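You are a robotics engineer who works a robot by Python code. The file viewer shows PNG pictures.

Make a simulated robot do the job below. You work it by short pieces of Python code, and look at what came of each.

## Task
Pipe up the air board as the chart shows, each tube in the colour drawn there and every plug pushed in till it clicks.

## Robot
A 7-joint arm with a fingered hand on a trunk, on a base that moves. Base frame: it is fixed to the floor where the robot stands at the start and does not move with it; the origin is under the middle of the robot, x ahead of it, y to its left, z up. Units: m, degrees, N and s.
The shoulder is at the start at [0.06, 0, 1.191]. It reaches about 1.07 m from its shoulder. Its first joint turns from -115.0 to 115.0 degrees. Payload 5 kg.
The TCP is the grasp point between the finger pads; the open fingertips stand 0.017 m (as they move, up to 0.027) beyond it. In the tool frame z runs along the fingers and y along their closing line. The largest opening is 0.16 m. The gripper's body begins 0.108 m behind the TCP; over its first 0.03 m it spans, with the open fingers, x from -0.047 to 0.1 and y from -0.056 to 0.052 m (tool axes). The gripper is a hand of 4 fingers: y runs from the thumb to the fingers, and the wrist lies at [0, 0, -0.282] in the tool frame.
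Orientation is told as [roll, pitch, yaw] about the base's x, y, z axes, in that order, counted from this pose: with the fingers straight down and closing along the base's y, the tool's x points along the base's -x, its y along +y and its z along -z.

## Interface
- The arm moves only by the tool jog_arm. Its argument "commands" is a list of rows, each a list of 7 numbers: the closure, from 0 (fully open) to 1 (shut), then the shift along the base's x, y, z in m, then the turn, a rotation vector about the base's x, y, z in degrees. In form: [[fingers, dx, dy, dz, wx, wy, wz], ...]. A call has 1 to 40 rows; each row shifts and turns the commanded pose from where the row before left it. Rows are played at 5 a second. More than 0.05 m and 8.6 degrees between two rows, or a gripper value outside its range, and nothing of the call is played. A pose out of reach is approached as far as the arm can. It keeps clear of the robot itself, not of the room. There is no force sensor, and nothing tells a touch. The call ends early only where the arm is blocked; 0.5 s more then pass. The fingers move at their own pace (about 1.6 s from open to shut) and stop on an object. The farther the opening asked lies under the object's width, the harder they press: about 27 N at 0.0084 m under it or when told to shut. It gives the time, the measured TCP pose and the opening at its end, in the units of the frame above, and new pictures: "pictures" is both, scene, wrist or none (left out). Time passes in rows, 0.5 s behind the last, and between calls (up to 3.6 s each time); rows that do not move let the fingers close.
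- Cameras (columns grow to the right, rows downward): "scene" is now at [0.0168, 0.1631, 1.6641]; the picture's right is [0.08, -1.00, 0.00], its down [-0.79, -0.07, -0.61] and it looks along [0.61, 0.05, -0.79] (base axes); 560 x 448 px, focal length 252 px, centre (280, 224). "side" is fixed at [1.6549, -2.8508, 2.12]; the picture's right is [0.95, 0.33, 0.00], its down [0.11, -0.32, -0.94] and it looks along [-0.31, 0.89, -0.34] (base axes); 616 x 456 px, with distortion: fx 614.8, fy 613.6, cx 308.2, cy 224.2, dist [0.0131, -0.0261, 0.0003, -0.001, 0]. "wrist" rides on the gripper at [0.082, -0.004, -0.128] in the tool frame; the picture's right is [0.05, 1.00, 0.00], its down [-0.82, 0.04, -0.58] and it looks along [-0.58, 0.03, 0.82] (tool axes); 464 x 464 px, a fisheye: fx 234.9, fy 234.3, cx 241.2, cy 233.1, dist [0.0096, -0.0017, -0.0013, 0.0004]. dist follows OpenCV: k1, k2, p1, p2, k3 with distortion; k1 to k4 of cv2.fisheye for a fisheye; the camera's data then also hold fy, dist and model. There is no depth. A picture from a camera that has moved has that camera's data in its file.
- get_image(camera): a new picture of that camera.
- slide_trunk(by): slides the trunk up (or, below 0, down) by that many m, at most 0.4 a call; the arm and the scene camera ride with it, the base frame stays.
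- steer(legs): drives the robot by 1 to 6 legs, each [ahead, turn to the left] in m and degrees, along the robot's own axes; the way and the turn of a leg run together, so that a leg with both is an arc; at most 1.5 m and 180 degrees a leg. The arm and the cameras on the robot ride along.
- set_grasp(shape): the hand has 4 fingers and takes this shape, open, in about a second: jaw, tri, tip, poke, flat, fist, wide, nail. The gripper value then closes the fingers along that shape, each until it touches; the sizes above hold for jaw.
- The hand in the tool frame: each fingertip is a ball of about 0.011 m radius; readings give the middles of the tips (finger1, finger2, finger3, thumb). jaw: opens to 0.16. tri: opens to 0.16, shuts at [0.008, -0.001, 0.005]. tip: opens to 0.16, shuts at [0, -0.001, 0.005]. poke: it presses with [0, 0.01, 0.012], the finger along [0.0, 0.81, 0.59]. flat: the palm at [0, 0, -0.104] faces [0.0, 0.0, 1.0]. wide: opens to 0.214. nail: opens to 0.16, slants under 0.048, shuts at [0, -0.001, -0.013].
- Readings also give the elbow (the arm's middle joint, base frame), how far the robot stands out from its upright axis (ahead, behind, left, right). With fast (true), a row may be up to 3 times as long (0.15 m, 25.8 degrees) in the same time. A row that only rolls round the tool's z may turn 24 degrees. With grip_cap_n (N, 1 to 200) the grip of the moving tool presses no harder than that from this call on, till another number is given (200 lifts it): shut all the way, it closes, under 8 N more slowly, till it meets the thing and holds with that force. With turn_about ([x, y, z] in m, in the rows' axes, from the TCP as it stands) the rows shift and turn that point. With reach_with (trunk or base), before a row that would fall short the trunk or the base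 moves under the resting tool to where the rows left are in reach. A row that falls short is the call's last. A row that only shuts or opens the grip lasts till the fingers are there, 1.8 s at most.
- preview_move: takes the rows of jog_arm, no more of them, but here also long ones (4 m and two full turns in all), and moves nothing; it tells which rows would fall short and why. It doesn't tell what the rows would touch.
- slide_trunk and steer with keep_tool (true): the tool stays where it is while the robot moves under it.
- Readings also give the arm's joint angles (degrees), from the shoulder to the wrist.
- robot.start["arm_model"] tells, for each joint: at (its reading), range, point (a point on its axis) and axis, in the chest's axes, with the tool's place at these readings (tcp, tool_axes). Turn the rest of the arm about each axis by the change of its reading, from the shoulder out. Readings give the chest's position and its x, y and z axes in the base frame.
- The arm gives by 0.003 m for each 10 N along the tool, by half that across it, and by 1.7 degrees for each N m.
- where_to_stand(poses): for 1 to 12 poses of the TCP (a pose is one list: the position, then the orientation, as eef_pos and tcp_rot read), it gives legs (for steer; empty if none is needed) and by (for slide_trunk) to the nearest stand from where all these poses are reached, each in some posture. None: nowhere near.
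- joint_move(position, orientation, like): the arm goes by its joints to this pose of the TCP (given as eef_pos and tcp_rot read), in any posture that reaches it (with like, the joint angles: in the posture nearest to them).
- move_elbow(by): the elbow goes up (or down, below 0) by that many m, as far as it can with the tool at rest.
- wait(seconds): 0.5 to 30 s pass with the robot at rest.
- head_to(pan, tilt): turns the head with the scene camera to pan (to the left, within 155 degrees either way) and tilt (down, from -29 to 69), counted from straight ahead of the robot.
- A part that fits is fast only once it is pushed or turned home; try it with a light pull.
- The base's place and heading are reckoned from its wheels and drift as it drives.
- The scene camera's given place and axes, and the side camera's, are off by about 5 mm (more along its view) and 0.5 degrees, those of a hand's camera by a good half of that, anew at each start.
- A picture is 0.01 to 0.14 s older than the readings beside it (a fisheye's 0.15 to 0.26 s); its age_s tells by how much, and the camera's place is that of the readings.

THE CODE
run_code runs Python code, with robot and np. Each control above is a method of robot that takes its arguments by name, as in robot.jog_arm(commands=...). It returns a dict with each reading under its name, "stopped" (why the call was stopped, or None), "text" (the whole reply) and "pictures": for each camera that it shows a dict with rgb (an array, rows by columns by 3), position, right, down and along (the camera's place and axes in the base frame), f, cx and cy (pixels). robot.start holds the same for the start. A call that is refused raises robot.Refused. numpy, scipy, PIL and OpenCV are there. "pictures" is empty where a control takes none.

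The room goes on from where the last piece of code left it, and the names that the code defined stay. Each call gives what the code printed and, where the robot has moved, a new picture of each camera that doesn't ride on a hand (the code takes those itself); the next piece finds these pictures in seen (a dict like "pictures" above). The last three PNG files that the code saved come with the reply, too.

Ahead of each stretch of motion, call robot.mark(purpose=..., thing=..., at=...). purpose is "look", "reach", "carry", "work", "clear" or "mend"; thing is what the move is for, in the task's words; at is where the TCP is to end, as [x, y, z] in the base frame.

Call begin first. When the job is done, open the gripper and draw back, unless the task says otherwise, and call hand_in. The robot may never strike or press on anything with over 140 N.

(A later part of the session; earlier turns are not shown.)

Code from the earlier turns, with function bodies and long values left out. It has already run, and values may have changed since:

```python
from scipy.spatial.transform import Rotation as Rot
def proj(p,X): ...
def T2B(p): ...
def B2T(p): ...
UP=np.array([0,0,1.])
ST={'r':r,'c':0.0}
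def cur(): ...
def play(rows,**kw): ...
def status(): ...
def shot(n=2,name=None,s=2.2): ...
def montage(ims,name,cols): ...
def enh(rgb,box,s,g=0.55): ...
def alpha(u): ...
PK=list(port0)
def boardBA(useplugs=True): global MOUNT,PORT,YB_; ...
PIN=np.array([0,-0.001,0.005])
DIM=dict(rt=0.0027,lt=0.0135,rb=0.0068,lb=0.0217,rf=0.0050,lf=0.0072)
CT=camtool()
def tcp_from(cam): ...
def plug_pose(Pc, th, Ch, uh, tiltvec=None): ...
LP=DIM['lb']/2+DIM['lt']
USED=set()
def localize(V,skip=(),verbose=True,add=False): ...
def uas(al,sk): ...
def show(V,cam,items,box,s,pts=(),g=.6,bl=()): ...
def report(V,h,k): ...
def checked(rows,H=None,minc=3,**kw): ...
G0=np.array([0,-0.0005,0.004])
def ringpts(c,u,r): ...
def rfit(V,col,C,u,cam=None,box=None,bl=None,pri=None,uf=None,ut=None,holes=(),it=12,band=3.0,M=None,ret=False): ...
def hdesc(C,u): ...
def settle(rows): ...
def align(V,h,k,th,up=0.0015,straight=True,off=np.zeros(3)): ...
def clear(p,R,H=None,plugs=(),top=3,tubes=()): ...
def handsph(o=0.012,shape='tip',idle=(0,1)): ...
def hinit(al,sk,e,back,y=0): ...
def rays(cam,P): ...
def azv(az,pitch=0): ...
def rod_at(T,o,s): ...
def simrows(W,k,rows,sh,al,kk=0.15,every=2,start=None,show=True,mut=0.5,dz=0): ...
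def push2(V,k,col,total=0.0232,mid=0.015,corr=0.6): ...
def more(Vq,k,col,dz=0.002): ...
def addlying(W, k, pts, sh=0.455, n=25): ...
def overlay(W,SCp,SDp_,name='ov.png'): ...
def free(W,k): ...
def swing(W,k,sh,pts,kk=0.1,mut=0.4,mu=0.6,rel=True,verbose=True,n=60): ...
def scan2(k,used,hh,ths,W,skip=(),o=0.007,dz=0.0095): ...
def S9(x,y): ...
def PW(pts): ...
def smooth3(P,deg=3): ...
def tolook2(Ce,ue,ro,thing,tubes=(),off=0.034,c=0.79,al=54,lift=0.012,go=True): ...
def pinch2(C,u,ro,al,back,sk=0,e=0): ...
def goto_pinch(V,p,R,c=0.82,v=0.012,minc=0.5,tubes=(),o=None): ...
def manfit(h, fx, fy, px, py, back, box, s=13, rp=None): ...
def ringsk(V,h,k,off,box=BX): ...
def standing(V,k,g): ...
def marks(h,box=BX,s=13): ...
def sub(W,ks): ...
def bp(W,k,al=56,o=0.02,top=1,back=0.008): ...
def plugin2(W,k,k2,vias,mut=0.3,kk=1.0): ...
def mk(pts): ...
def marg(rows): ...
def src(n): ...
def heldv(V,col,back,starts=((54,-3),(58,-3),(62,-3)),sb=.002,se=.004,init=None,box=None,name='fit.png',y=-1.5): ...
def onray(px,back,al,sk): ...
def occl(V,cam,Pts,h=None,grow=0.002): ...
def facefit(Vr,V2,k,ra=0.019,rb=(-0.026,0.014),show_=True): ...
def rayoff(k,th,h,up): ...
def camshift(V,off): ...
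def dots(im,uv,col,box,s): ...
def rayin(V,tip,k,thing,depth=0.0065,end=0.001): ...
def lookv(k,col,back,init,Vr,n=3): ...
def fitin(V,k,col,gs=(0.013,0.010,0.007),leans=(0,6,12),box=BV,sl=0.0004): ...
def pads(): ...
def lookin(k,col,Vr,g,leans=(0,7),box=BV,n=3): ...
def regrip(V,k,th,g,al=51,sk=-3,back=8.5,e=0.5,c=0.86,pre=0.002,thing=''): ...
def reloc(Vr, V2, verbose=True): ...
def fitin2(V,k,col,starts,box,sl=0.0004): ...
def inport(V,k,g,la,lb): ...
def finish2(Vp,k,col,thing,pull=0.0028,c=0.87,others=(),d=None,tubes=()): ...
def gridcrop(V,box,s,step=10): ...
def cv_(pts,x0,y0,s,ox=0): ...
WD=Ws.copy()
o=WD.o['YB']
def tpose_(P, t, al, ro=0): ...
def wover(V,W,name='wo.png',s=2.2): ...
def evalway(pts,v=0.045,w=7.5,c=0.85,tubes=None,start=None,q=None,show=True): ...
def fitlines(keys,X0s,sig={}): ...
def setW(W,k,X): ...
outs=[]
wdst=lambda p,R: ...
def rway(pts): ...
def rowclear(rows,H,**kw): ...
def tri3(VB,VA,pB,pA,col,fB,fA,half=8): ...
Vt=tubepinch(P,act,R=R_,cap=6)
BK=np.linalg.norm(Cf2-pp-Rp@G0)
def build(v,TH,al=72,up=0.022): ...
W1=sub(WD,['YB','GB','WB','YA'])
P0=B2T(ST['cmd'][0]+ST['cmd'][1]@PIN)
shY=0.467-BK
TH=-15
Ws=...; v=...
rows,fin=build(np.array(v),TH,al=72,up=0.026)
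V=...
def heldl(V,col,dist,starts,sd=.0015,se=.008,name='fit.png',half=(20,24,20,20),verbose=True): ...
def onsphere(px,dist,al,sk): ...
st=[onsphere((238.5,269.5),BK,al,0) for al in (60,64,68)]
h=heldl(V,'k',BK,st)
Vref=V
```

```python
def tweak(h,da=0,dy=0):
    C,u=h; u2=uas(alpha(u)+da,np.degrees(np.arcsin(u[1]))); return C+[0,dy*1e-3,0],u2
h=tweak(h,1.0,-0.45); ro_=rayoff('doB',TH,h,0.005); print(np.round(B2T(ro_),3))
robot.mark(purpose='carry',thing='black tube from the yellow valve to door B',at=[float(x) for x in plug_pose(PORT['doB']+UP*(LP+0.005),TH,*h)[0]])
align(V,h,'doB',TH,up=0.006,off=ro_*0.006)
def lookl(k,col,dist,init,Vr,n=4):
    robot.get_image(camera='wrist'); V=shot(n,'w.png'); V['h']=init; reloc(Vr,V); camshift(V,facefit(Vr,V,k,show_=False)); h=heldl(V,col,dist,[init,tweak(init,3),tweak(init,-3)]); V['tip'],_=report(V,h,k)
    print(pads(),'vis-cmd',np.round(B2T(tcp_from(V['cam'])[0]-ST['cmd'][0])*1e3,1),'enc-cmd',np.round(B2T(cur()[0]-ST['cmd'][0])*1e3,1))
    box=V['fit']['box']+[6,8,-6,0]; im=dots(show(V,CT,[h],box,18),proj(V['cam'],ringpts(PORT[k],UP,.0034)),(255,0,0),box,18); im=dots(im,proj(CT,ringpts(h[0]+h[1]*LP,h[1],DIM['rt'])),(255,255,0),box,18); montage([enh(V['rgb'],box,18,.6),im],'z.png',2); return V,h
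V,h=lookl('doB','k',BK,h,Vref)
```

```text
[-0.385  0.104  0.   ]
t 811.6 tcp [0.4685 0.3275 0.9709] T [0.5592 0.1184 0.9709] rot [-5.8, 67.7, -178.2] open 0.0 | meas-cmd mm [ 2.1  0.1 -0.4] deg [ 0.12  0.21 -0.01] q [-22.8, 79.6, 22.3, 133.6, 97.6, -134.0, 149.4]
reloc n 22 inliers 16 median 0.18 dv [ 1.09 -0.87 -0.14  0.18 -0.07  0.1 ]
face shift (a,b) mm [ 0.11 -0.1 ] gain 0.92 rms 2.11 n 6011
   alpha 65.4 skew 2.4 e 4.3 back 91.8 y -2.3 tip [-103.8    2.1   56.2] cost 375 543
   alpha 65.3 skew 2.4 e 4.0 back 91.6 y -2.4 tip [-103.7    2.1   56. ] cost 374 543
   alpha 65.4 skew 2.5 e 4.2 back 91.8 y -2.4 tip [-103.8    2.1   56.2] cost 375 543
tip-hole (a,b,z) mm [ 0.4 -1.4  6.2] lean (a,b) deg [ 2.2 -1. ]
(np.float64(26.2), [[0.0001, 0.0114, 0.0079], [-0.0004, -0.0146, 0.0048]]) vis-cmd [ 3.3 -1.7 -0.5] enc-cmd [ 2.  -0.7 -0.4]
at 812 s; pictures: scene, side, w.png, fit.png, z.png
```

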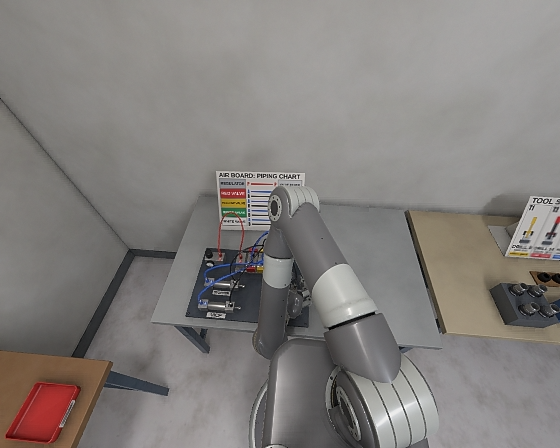

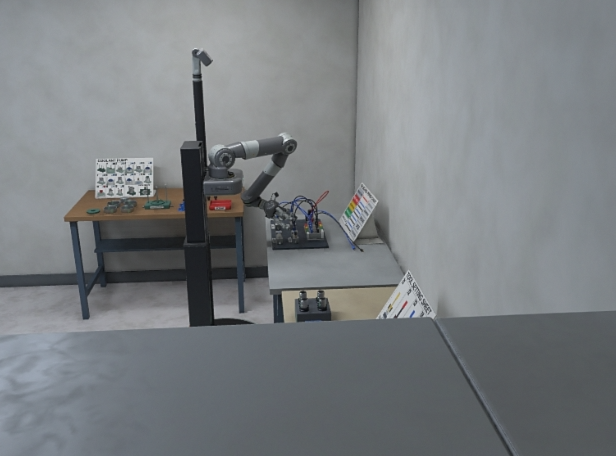

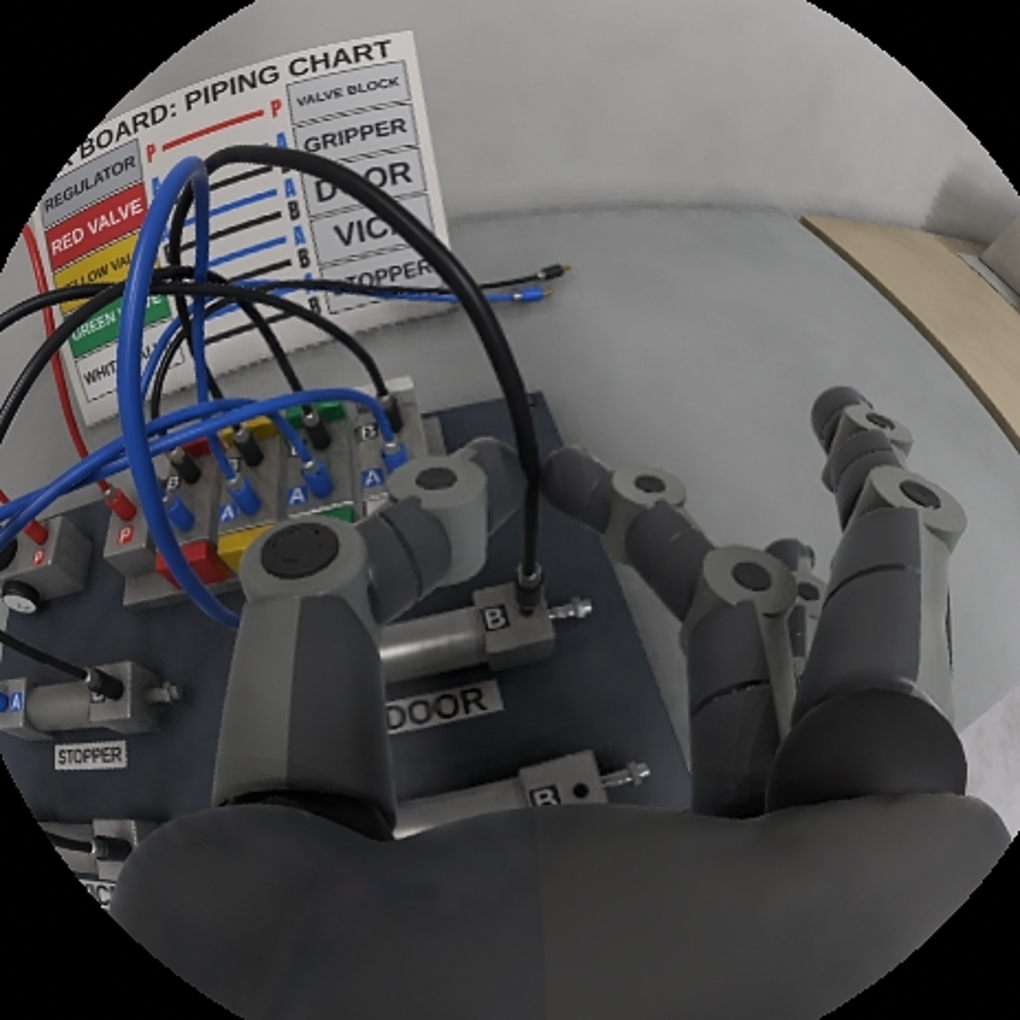

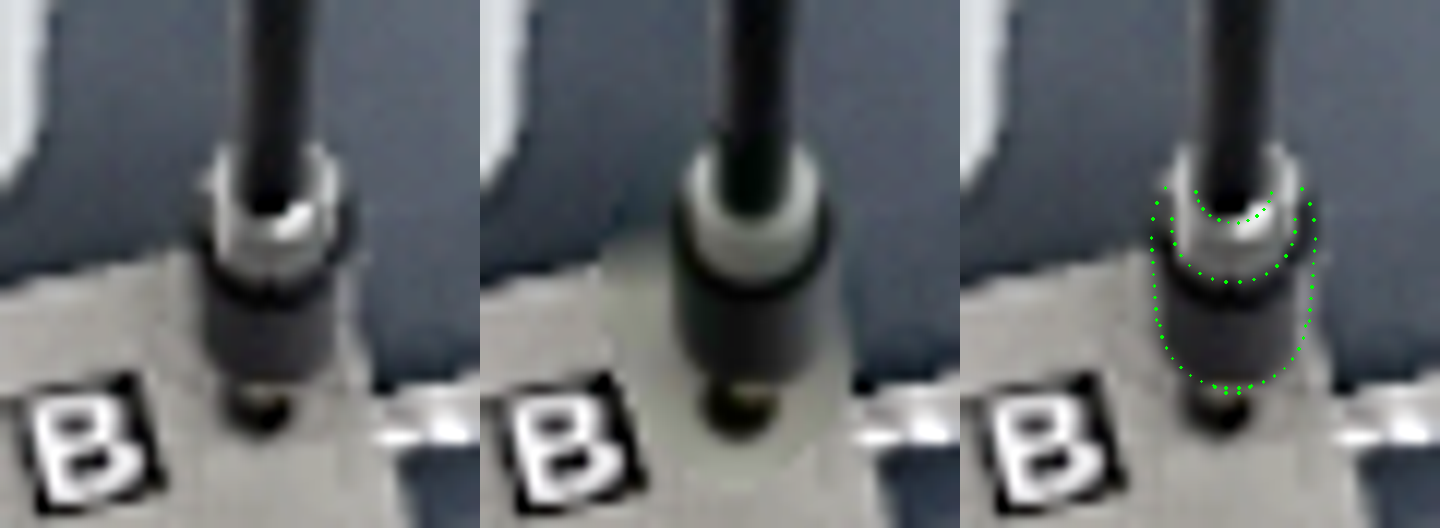

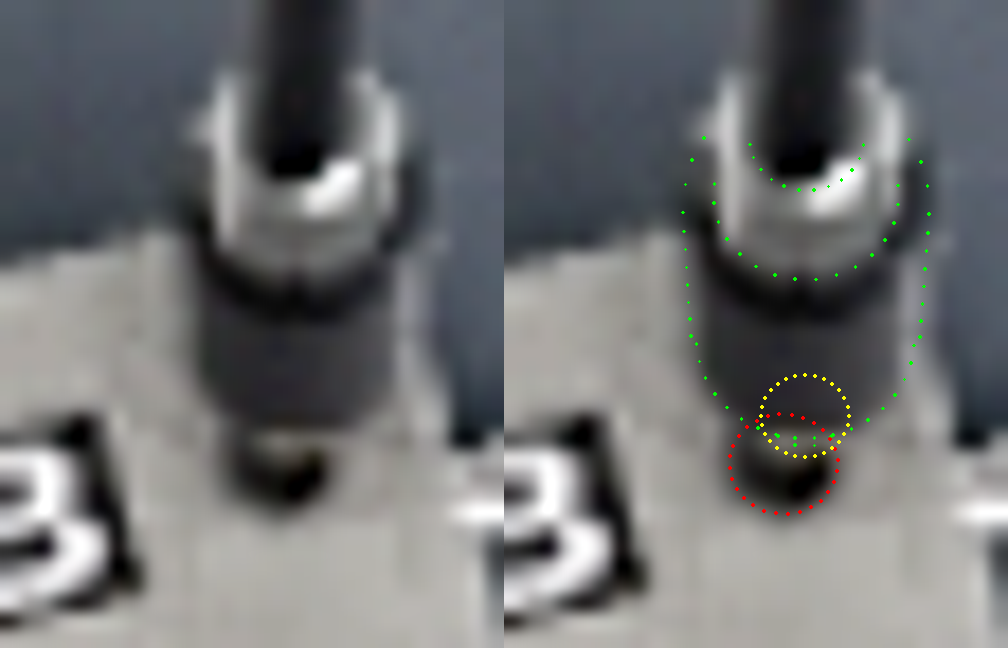

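```python
def mtip(V,dx,dy,s=18):
    cam=V['cam']; uv=proj(cam,V['tip'])+np.array([dx,dy])/s; return cam['position']+rays(cam,np.array([uv]))[0]*np.linalg.norm(V['tip']-cam['position'])
def toray(V,tip,k,z):
    d=V['cam']['position']-PORT[k]; tgt=PORT[k]+d/d[2]*z; mv=tgt-tip; print('move',np.round(B2T(mv)*1e3,1)); play(settle([[1]+list(map(float,mv))+[0,0,0]])); status()
tip=mtip(V,-11,6); print(np.round(B2T(tip-PORT['doB'])*1e3,1)); V0=V
toray(V,tip,'doB',0.003); V,h=lookl('doB','k',BK,h,V0)
```

```text
[ 0.2 -0.7  6.1]
move [-1.4  1.  -3.1]
t 812.3 tcp [0.4672 0.3278 0.9686] T [0.5581 0.1192 0.9686] rot [-5.7, 67.7, -178.2] open 0.0 | meas-cmd mm [2.4 0.  0.4] deg [ 0.08  0.21 -0.1 ] q [-23.3, 80.1, 22.1, 133.2, 97.8, -133.9, 149.7]
reloc n 32 inliers 32 median 0.11 dv [ 0.85 -0.58 -0.46  0.43 -0.01  0.17]
face shift (a,b) mm [-0.03  0.12] gain 0.91 rms 2.36 n 6098
   alpha 66.9 skew 3.0 e 6.2 back 91.6 y -3.0 tip [-104.2    2.6   55.1] cost 255 523
   alpha 66.9 skew 3.0 e 6.2 back 91.6 y -3.0 tip [-104.3    2.6   55.1] cost 256 523
   alpha 67.1 skew 2.9 e 6.2 back 91.4 y -2.9 tip [-104.2    2.5   54.9] cost 256 523
tip-hole (a,b,z) mm [-2.  -0.5  3.1] lean (a,b) deg [ 0.4 -1. ]
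(np.float64(26.2), [[0.0001, 0.0114, 0.0079], [-0.0004, -0.0146, 0.0048]]) vis-cmd [ 3.7 -1.8 -0.4] enc-cmd [ 2.2 -0.9  0.4]
at 812 s; pictures: scene, side, w.png, fit.png, z.png
```

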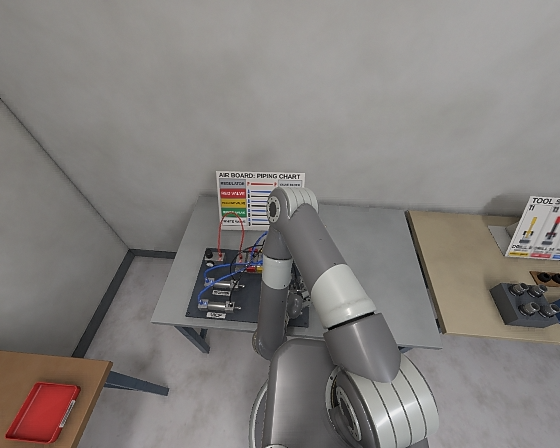

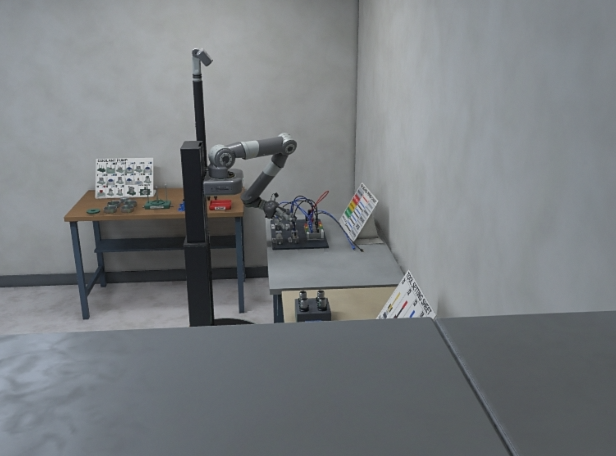

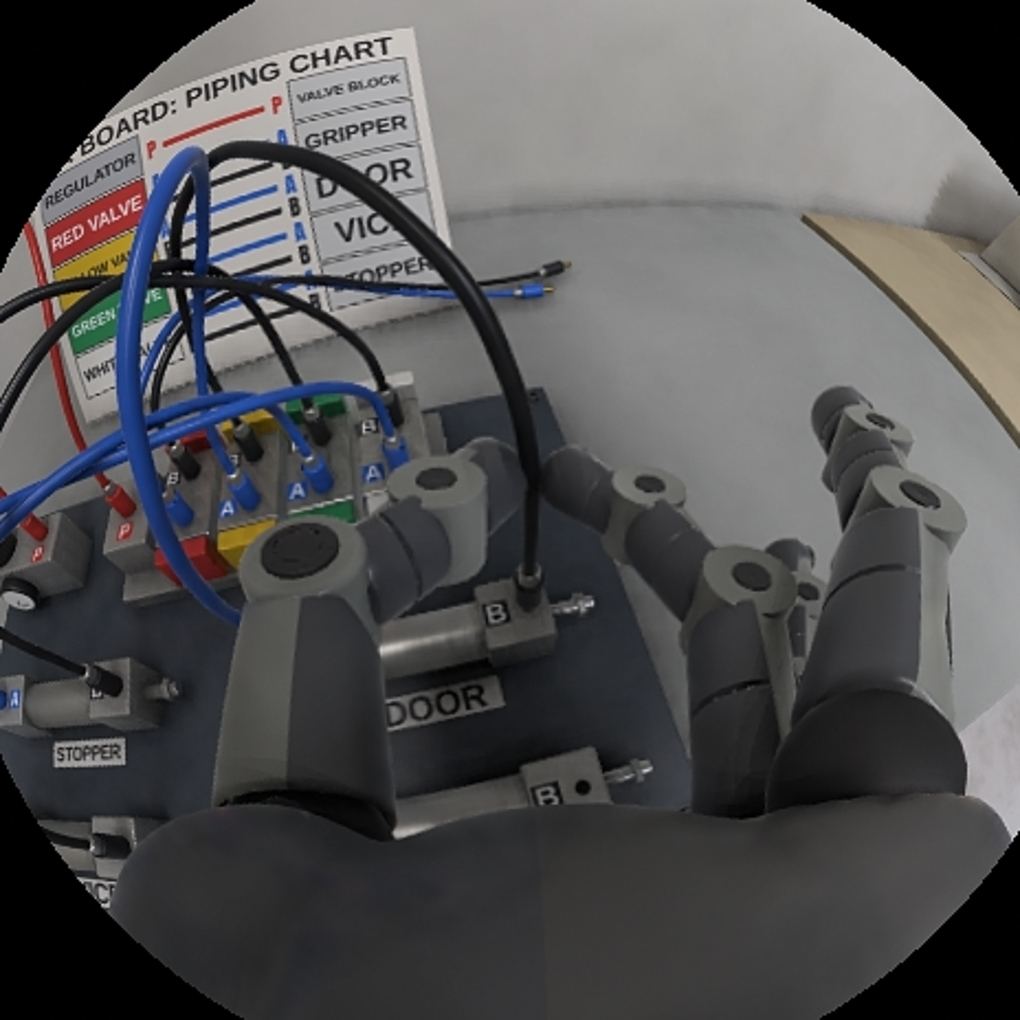

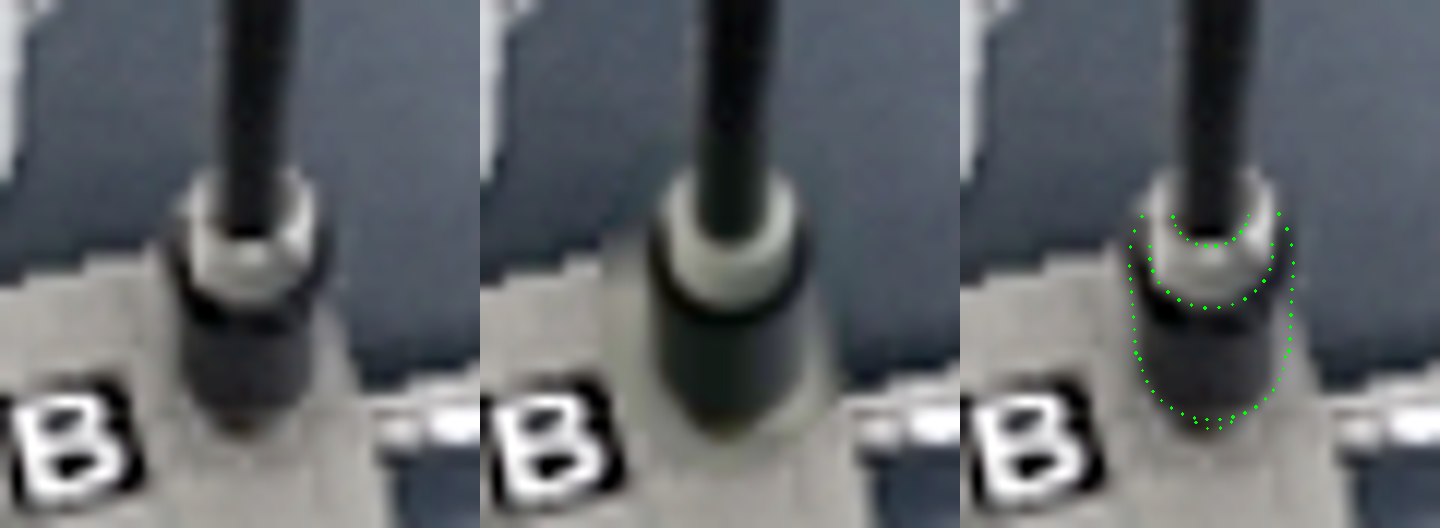

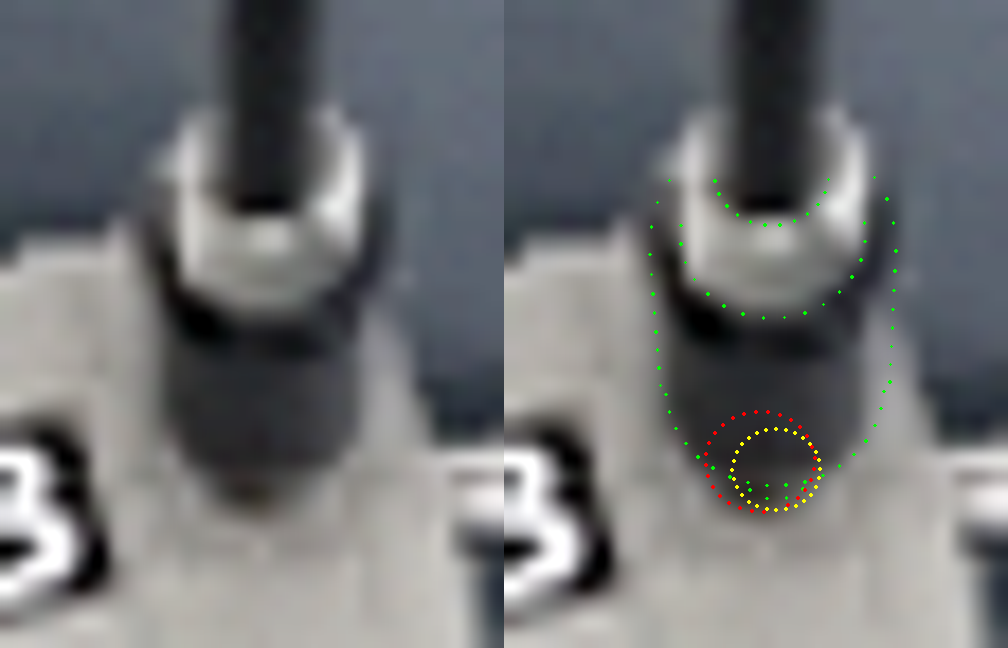

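```python
tip=mtip(V,-12,1); print(np.round(B2T(tip-PORT['doB'])*1e3,1)); V1=V; h1=h
def rayin2(V,tip,k,thing,depth=0.006,end=0.0005,bias=np.zeros(3)):
    cam=V['cam']; d=cam['position']-PORT[k]; ro_=d*[1,1,0]/d[2]; z=(tip-PORT[k])[2]
    robot.mark(purpose='work',thing=thing,at=[float(x) for x in tcp_from(cam)[0]-UP*(z+depth)])
    pts=[tip,PORT[k]+bias+(ro_+UP)*z/2,PORT[k]+bias-(ro_+UP)*end]; n=int(np.ceil((depth-end)/0.002)); pts+=[pts[-1]-UP*(depth-end)*(i+1)/n for i in range(n)]
    play([[1]+list(map(float,b-a))+[0,0,0] for a,b in zip(pts[:-1],pts[1:])]); status()
rayin2(V,tip,'doB','black plug into door B',depth=0.006,bias=T2B(np.array([-0.0002,0,0]))); V,h=lookl('doB','k',BK,h,V1)
```

```text
[-1.8  0.2  3. ]
t 813.6 tcp [0.468  0.328  0.9614] T [0.559  0.1191 0.9614] rot [-5.9, 67.9, -178.2] open 0.0 | meas-cmd mm [ 1.4 -0.2  2.2] deg [0.17 0.01 0.08] q [-23.0, 81.4, 21.8, 132.0, 97.2, -134.2, 149.7]
reloc n 33 inliers 29 median 0.19 dv [ 1.95 -0.44 -0.6   0.53 -0.09  0.12]
face shift (a,b) mm [0.01 0.04] gain 0.88 rms 2.30 n 5730
   alpha 66.5 skew 5.6 e 10.3 back 90.7 y -8.5 tip [-101.7    2.3   59.5] cost 326 545
   alpha 66.6 skew 5.8 e 10.5 back 91.0 y -8.7 tip [-101.9    2.4   59.6] cost 326 545
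   alpha 64.6 skew 5.7 e 3.1 back 91.7 y -6.6 tip [-103.6    4.5   56.6] cost 617 545
tip-hole (a,b,z) mm [ 3.7 -2.1 -4.4] lean (a,b) deg [-0.1 -3.8]
(np.float64(26.2), [[0.0001, 0.0114, 0.0079], [-0.0004, -0.0146, 0.0048]]) vis-cmd [ 2.8 -1.8  0.7] enc-cmd [ 1.2 -0.8  2.2]
at 814 s; pictures: scene, side, w.png, fit.png, z.png
```

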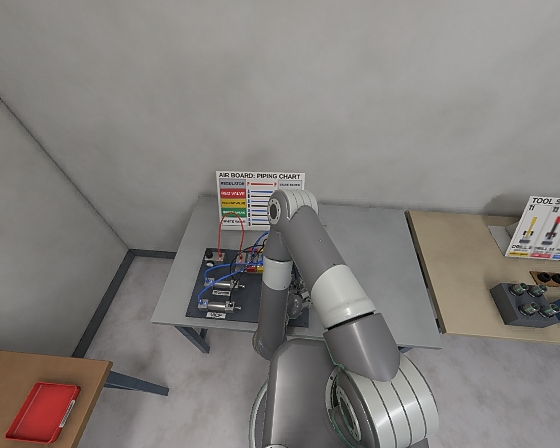

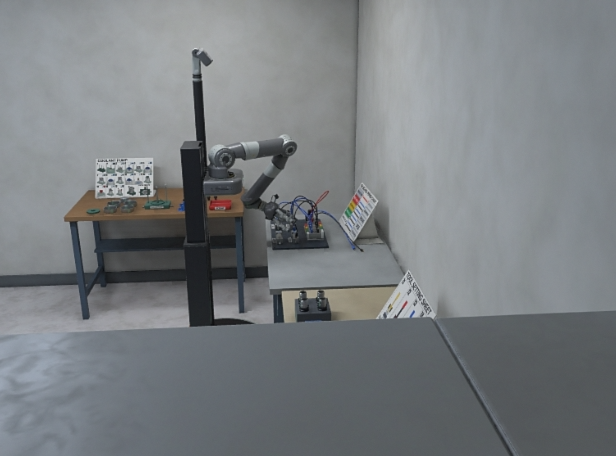

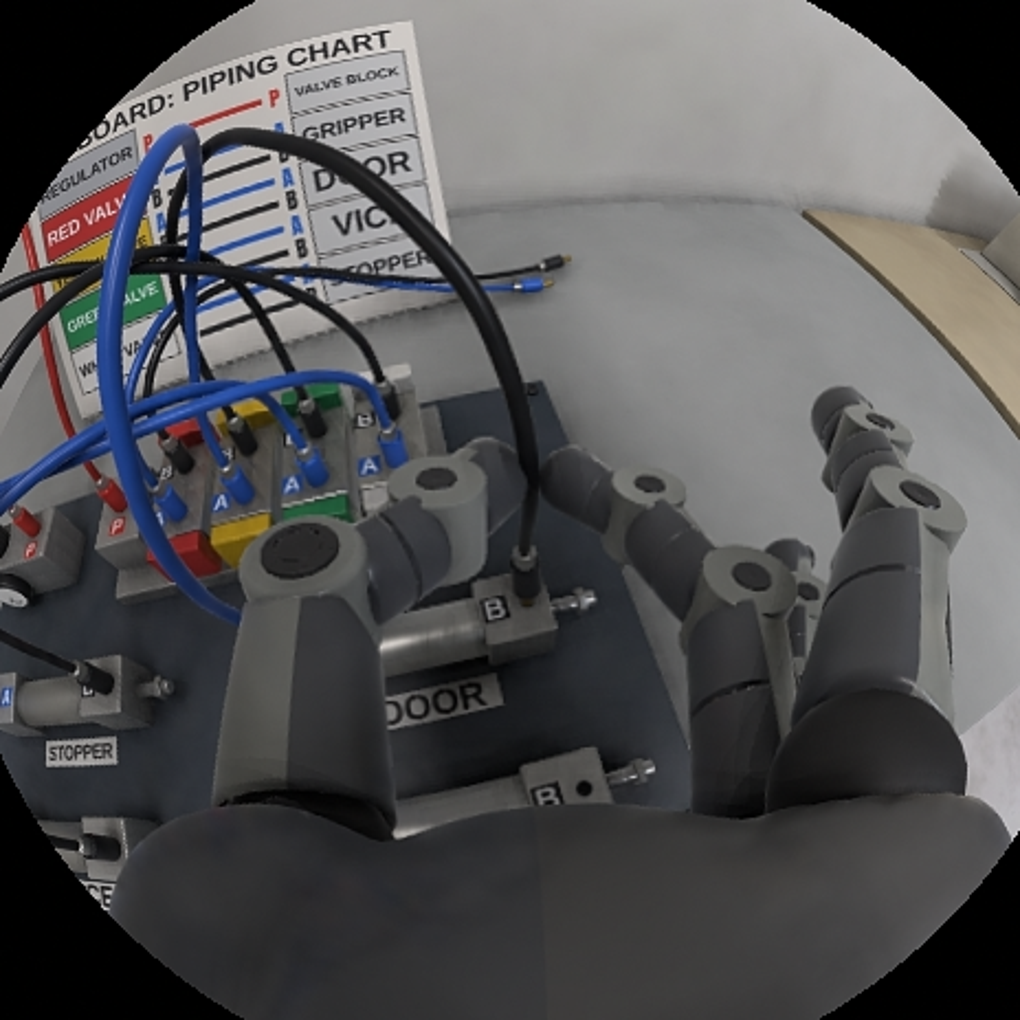

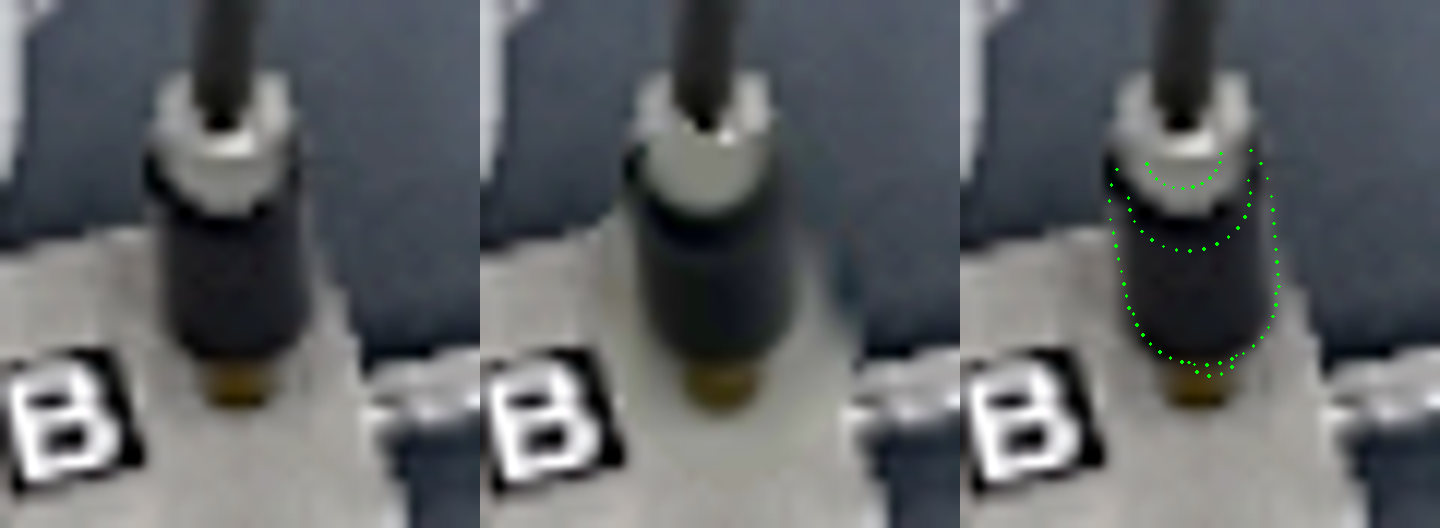

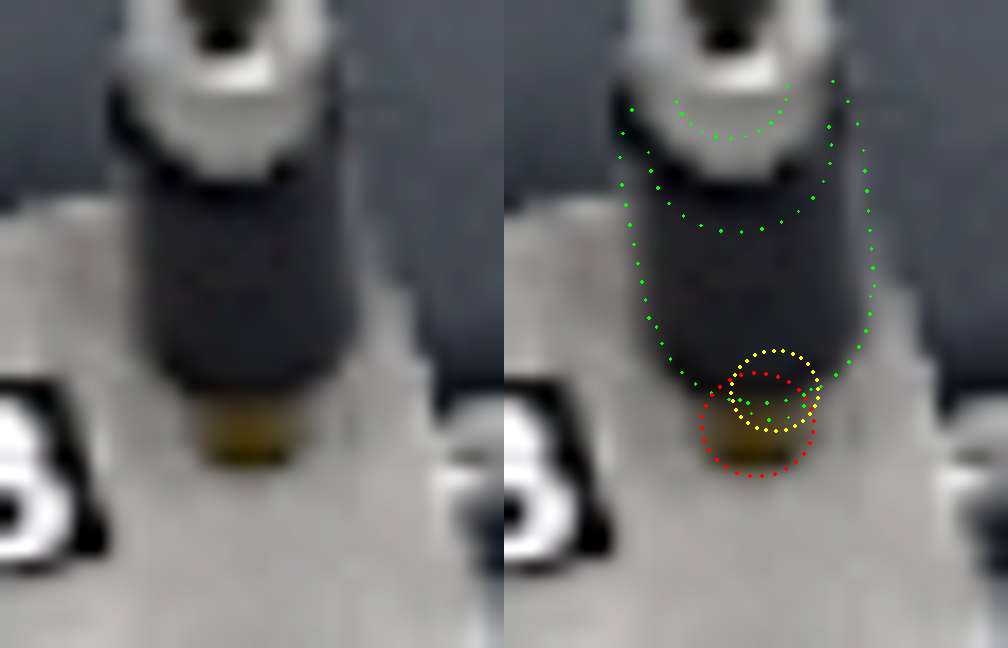

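```python
c=proj(V['cam'],PORT['doB']); bxl=np.array([c[0]-20,c[1]-36,c[0]+20,c[1]+10]).astype(int)
f=fitin2(V,'doB','k',[(0.011,-12,-2),(0.013,-10,-2),(0.009,-14,-2)],bxl,sl=0.0003)
for g in (0.0135,0.012,0.0105,0.009):
    for la in (-9,-12,-15): hs=inport(V,'doB',g,la,-1); print(g,la,marks(hs,bxl,9),'dist %.1f'%(np.linalg.norm(hs[0]-G0)*1e3))
```

```text
gap 10.8 lean(a,b) [-10.5  -0.2] alpha 77.7 skew 5.1 e 27.8 back 85.9 y -7.7 tip [-102.     1.6   54.8] cost 320
gap 11.0 lean(a,b) [-10.4  -0.3] alpha 77.6 skew 5.2 e 27.5 back 85.7 y -7.8 tip [-101.8    1.6   54.7] cost 321
gap 10.9 lean(a,b) [-10.5  -0.3] alpha 77.7 skew 5.2 e 27.7 back 85.8 y -7.8 tip [-101.9    1.6   54.7] cost 320
0.0135 -9 [170. 158. 184. 320.] dist 87.8
0.0135 -12 [165. 141. 183. 313.] dist 88.2
0.0135 -15 [160. 125. 181. 307.] dist 88.7
0.012 -9 [171. 167. 185. 326.] dist 89.3
0.012 -12 [166. 150. 184. 321.] dist 89.7
0.012 -15 [162. 134. 182. 315.] dist 90.1
0.0105 -9 [172. 175. 186. 333.] dist 90.7
0.0105 -12 [167. 159. 184. 328.] dist 91.1
0.0105 -15 [163. 144. 183. 323.] dist 91.5
0.009 -9 [172. 183. 186. 340.] dist 92.2
0.009 -12 [168. 168. 185. 335.] dist 92.5
0.009 -15 [164. 153. 184. 330.] dist 92.8
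at 814 s; pictures: fit.png
```

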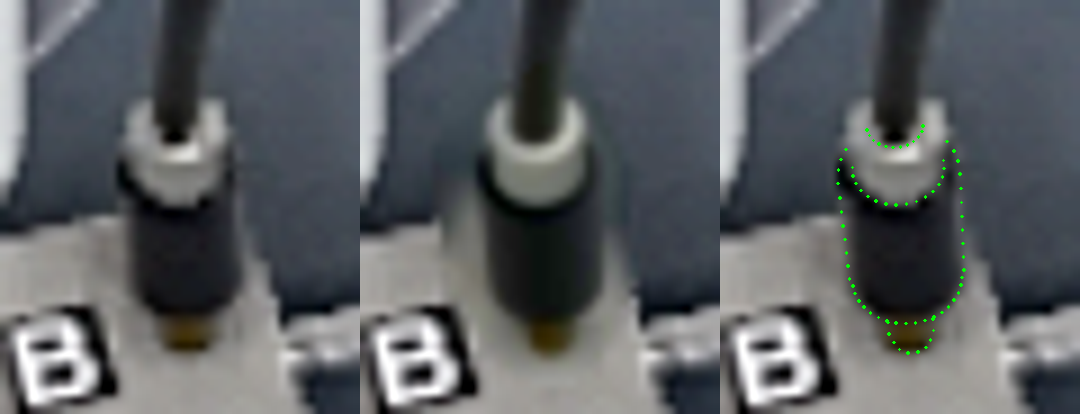

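```python
def lookp(k,col,Vr,starts,n=4):
    robot.get_image(camera='wrist'); V=shot(n,'w.png'); V['h']=None; V.pop('h'); reloc(Vr,V); V['h']=inport(V,k,*starts[0]); camshift(V,facefit(Vr,V,k,show_=False))
    c=proj(V['cam'],PORT[k]); sc=0.26/np.linalg.norm(V['cam']['position']-PORT[k]); box=np.array([c[0]-20*sc,c[1]-34*sc,c[0]+20*sc,c[1]+11*sc]).astype(int); f=fitin2(V,k,col,starts,box,sl=0.0003)
    print('dist %.1f'%(np.linalg.norm(f['C']-G0)*1e3),pads(),'vis-cmd',np.round(B2T(tcp_from(V['cam'])[0]-ST['cmd'][0])*1e3,1),'enc-cmd',np.round(B2T(cur()[0]-ST['cmd'][0])*1e3,1)); return V
V2=V
d=T2B(np.array([-0.012,0.0,-0.0028])); robot.mark(purpose='work',thing='black plug into door B',at=[float(x) for x in cur()[0]+d])
play([[1]+list(map(float,d*f))+[0,0,0] for f in (.2,.3,.3,.2)]); status(); V=lookp('doB','k',V1,[(0.010,-4,0),(0.009,0,0),(0.011,-8,0)])
```

```text
t 814.8 tcp [0.4582 0.3238 0.9575] T [0.5483 0.119  0.9575] rot [-5.9, 67.9, -178.1] open 0.0 | meas-cmd mm [2.7 0.3 1.1] deg [0.17 0.01 0.18] q [-25.4, 82.0, 21.3, 132.3, 99.1, -134.3, 152.1]
reloc n 34 inliers 20 median 0.36 dv [ 1.92  0.82  0.35  0.59 -0.06  0.15]
face shift (a,b) mm [-0.15  0.16] gain 0.88 rms 2.51 n 5249
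gap 12.8 lean(a,b) [-2.4 -1.1] alpha 69.5 skew 3.8 e 22.2 back 83.1 y -8.3 tip [-93.1  -1.6  62.6] cost 580
gap 12.5 lean(a,b) [-0.2 -0.6] alpha 67.4 skew 2.7 e 18.3 back 84.2 y -6.1 tip [-93.4  -1.4  62.6] cost 670
gap 10.8 lean(a,b) [-10.7   0.4] alpha 78.0 skew 4.5 e 37.7 back 80.6 y -9.2 tip [-95.1  -1.4  62.9] cost 458
dist 89.5 (np.float64(26.2), [[0.0001, 0.0114, 0.0079], [-0.0004, -0.0146, 0.0048]]) vis-cmd [ 4.6 -1.7  0.1] enc-cmd [ 2.6 -0.8  1.1]
at 815 s; pictures: scene, side, w.png, fit.png
```

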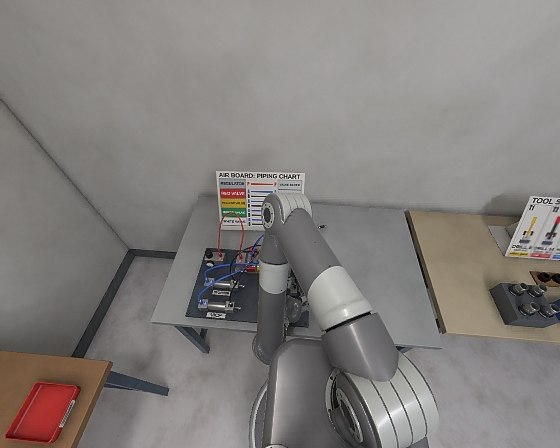

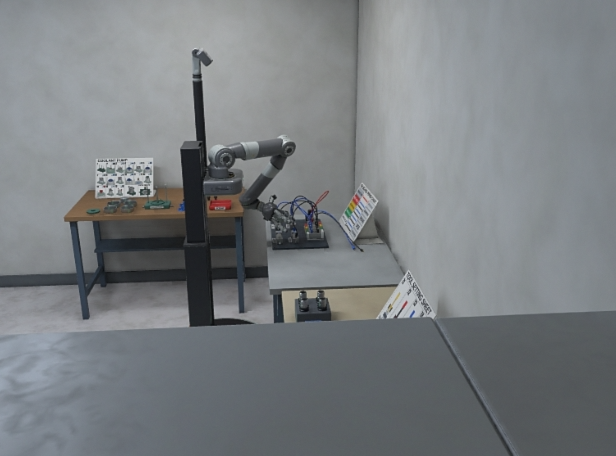

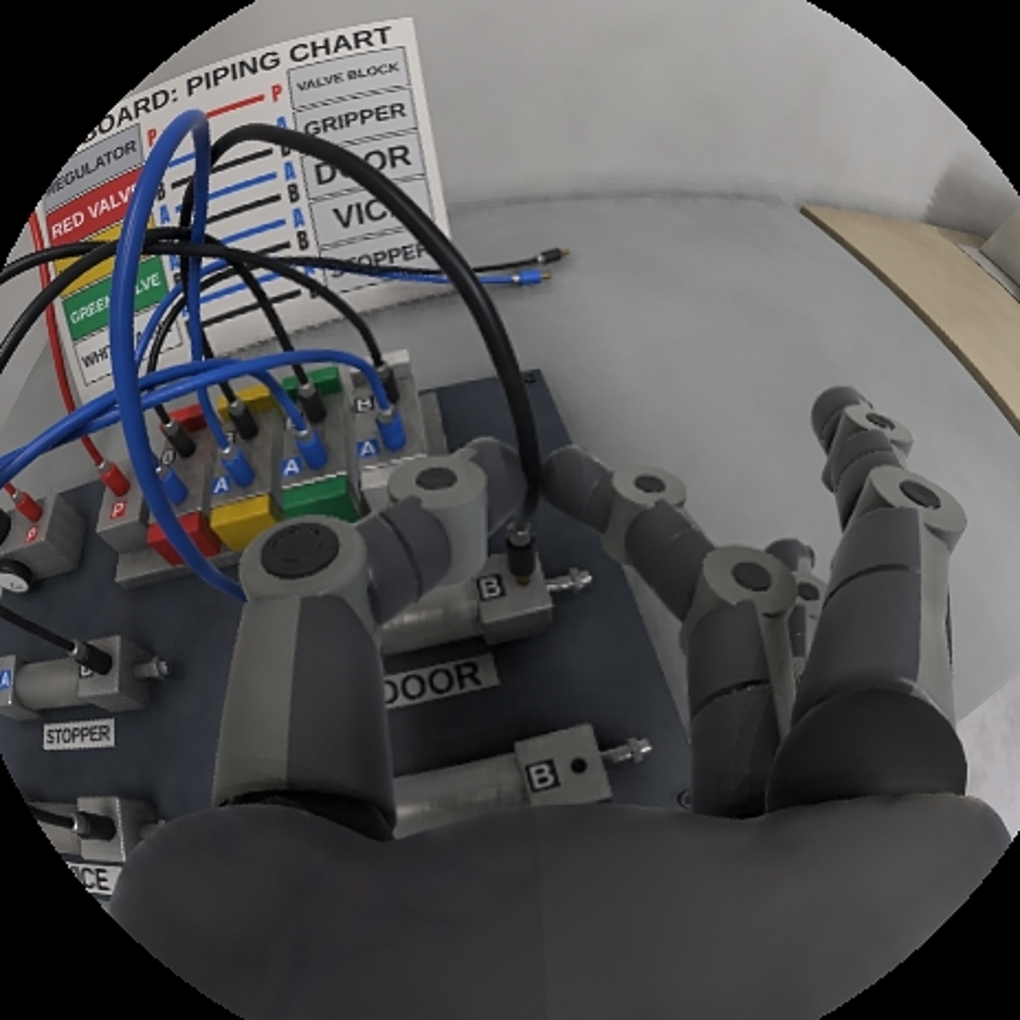

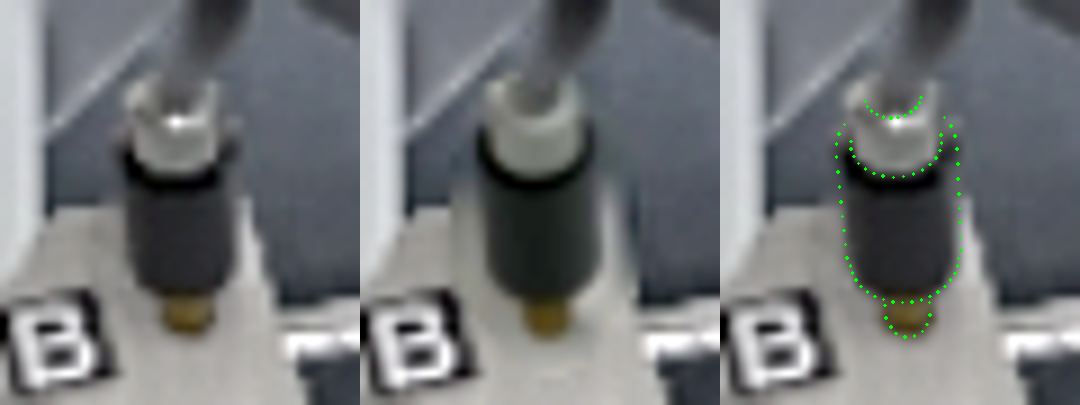

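```python
V3=V; d=T2B(np.array([-0.0095,0.0,0.0]))
play([[1]+list(map(float,d*f))+[0,0,0] for f in (.3,.4,.3)]); status(); V=lookp('doB','k',V3,[(0.010,-4,0),(0.009,0,0),(0.011,-9,0)])
```

```text
t 815.6 tcp [0.4485 0.3203 0.9572] T [0.538  0.1196 0.9572] rot [-5.8, 67.9, -178.1] open 0.0 | meas-cmd mm [1.7 0.5 0.8] deg [0.13 0.01 0.09] q [-26.9, 82.0, 21.3, 133.2, 101.2, -134.9, 154.1]
reloc n 37 inliers 31 median 0.17 dv [4.33 0.39 0.35 0.58 0.08 0.19]
face shift (a,b) mm [-0.15 -0.05] gain 0.86 rms 2.35 n 4510
gap 10.2 lean(a,b) [-2.4  0.3] alpha 69.9 skew 2.5 e 30.8 back 85.0 y -7.5 tip [-92.3  -3.3  70.6] cost 640
gap 10.9 lean(a,b) [-0.4  2.5] alpha 68.5 skew -0.2 e 28.3 back 85.2 y -2.7 tip [-91.6  -3.6  70.4] cost 470
gap 10.5 lean(a,b) [-2.3  4.2] alpha 70.8 skew -1.3 e 32.5 back 84.4 y -0.7 tip [-92.   -3.7  70.4] cost 545
dist 89.8 (np.float64(26.2), [[0.0001, 0.0114, 0.0079], [-0.0004, -0.0146, 0.0048]]) vis-cmd [ 5.8 -1.7 -0.2] enc-cmd [ 1.8 -0.2  0.8]
at 816 s; pictures: scene, side, w.png, fit.png
```

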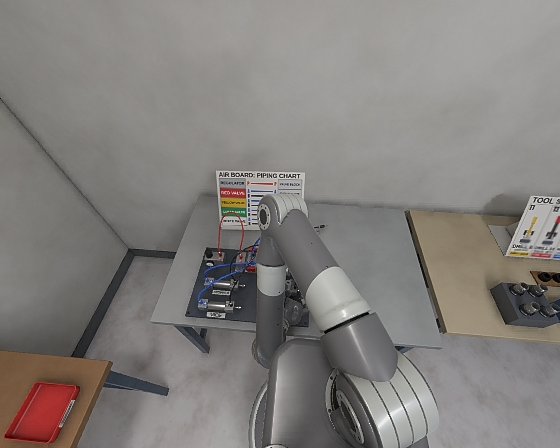

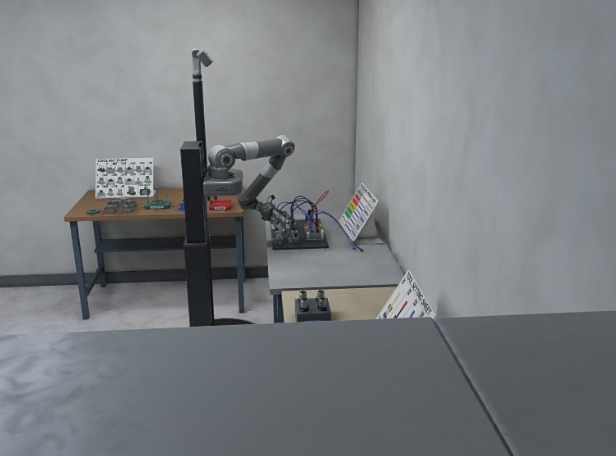

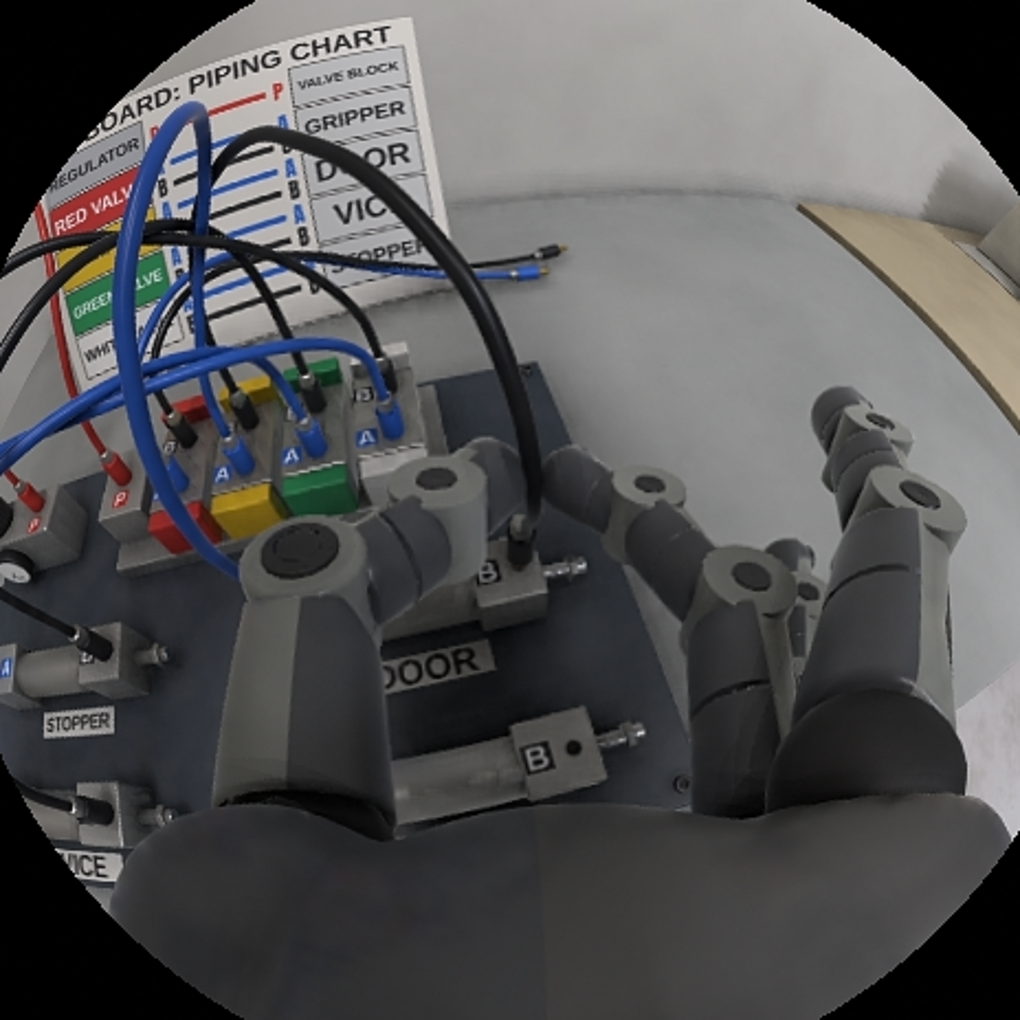

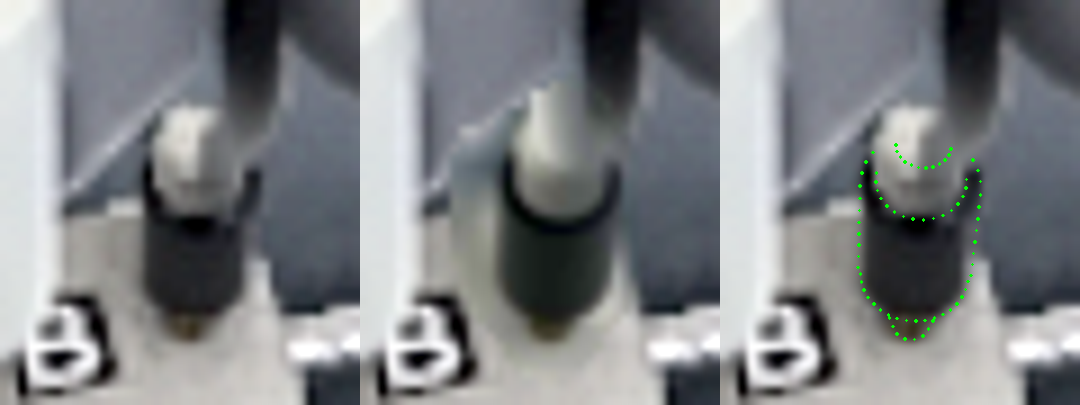

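```python
def bishop(X):
    D=np.diff(X,axis=0); U=np.vstack([[0,0,1],D/np.linalg.norm(D,axis=1)[:,None]]); n=np.array([1.,0,0])
    for a,b in zip(U[:-1],U[1:]):
        c=np.cross(a,b); s=np.linalg.norm(c)
        if s>1e-9: n=Rot.from_rotvec(c/s*np.arctan2(s,a@b)).apply(n)
    return n,U[-1]
def twistof(X,R):
    n,t=bishop(X); y=B2T(R[:,1]); y=y-t*(y@t); return np.degrees(np.arctan2(np.cross(n,y)@t,n@y))
XJ=np.array([[0.709,0.267,0.886],[0.712,0.265,0.91],[0.725,0.26,0.932],[0.755,0.245,0.945],[0.795,0.215,0.93],[0.83,0.175,0.89],[0.852,0.125,0.853],[0.8587,0.0837,0.8336],[0.858,0.042,0.821],[0.857,0.0245,0.8165]])
XN=Ws.X('YB')[:18]; print('twist at pick %.0f, now %.0f'%(twistof(XJ,Vt['eef'][1]),twistof(XN,cur()[1])))
W2_=Ws.copy(); e_=B2T(PORT['doB'])
for la,lb in ((0,0),(7,7)):
    W3=W2_.copy(); u=np.array([np.radians(la),np.radians(lb),-1]); u/=np.linalg.norm(u); W3.move('YB',0.48,[rod_at(W3.T['YB'],o,0.48),(e_-u*(0.0108+0.0109-0.013),u)],kk=3.0,visc=1.0,it=80); W3.relax(mut=0.3,visc=3.0,n=25,it=80); print(np.round(W3.X('YB')[10:]-e_,3).tolist())
    for al in (52,58):
        p1,R1=plug_pose(PORT['doB']+UP*(0.0108+DIM['lb']/2),TH,*hinit(al,0,0.5,8)); print(al,clear(p1,R1,handsph(0.03),plugs=USED,top=3,tubes=W3.tubes()),clear(p1-UP*0.0135,R1,handsph(0.007),plugs=USED,top=3))
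W3=W2_.copy(); W3.move('YB',0.4915,[rod_at(W3.T['YB'],o,0.4915),(e_,-UP)],kk=0.0,visc=1.0,it=80); W3.relax(mut=0.3,visc=3.0,n=40,it=80); print('pinned end direction',np.round(W3.T['YB'][-1],2))
```

```text
twist at pick 94, now 18
[[0.066, 0.072, 0.21], [0.051, 0.055, 0.206], [0.037, 0.04, 0.197], [0.025, 0.027, 0.183], [0.015, 0.016, 0.165], [0.008, 0.009, 0.145], [0.003, 0.004, 0.123], [0.001, 0.001, 0.1], [-0.0, -0.0, 0.078], [-0.001, -0.001, 0.055], [-0.001, -0.001, 0.032], [-0.001, -0.001, 0.014], [-0.0, -0.001, -0.011]]
52 [(11.8, 'YB', 'f20'), (14.0, 'doBh', 'thn'), (18.5, 'dobar', 'thn')] [(0.5, 'doBh', 'thn'), (4.7, 'dobar', 'thn'), (12.5, 'dorod', 'f2n')]
58 [(11.8, 'YB', 'f20'), (15.1, 'doBh', 'thn'), (19.9, 'dobar', 'thn')] [(1.5, 'doBh', 'thn'), (6.1, 'dobar', 'thn'), (13.5, 'dorod', 'f2n')]
[[0.06, 0.064, 0.205], [0.045, 0.047, 0.202], [0.03, 0.032, 0.193], [0.017, 0.018, 0.18], [0.007, 0.007, 0.163], [-0.001, -0.001, 0.144], [-0.006, -0.006, 0.122], [-0.008, -0.009, 0.1], [-0.009, -0.009, 0.077], [-0.007, -0.007, 0.054], [-0.004, -0.005, 0.032], [-0.002, -0.002, 0.014], [0.001, 0.001, -0.011]]
52 [(7.7, 'YB', 'f20'), (14.0, 'doBh', 'thn'), (18.5, 'dobar', 'thn')] [(0.5, 'doBh', 'thn'), (4.7, 'dobar', 'thn'), (12.5, 'dorod', 'f2n')]
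58 [(7.7, 'YB', 'f20'), (15.1, 'doBh', 'thn'), (19.9, 'dobar', 'thn')] [(1.5, 'doBh', 'thn'), (6.1, 'dobar', 'thn'), (13.5, 'dorod', 'f2n')]
pinned end direction [-0.61  0.69 -0.39]
at 816 s; pictures: none, as the robot has not moved
```

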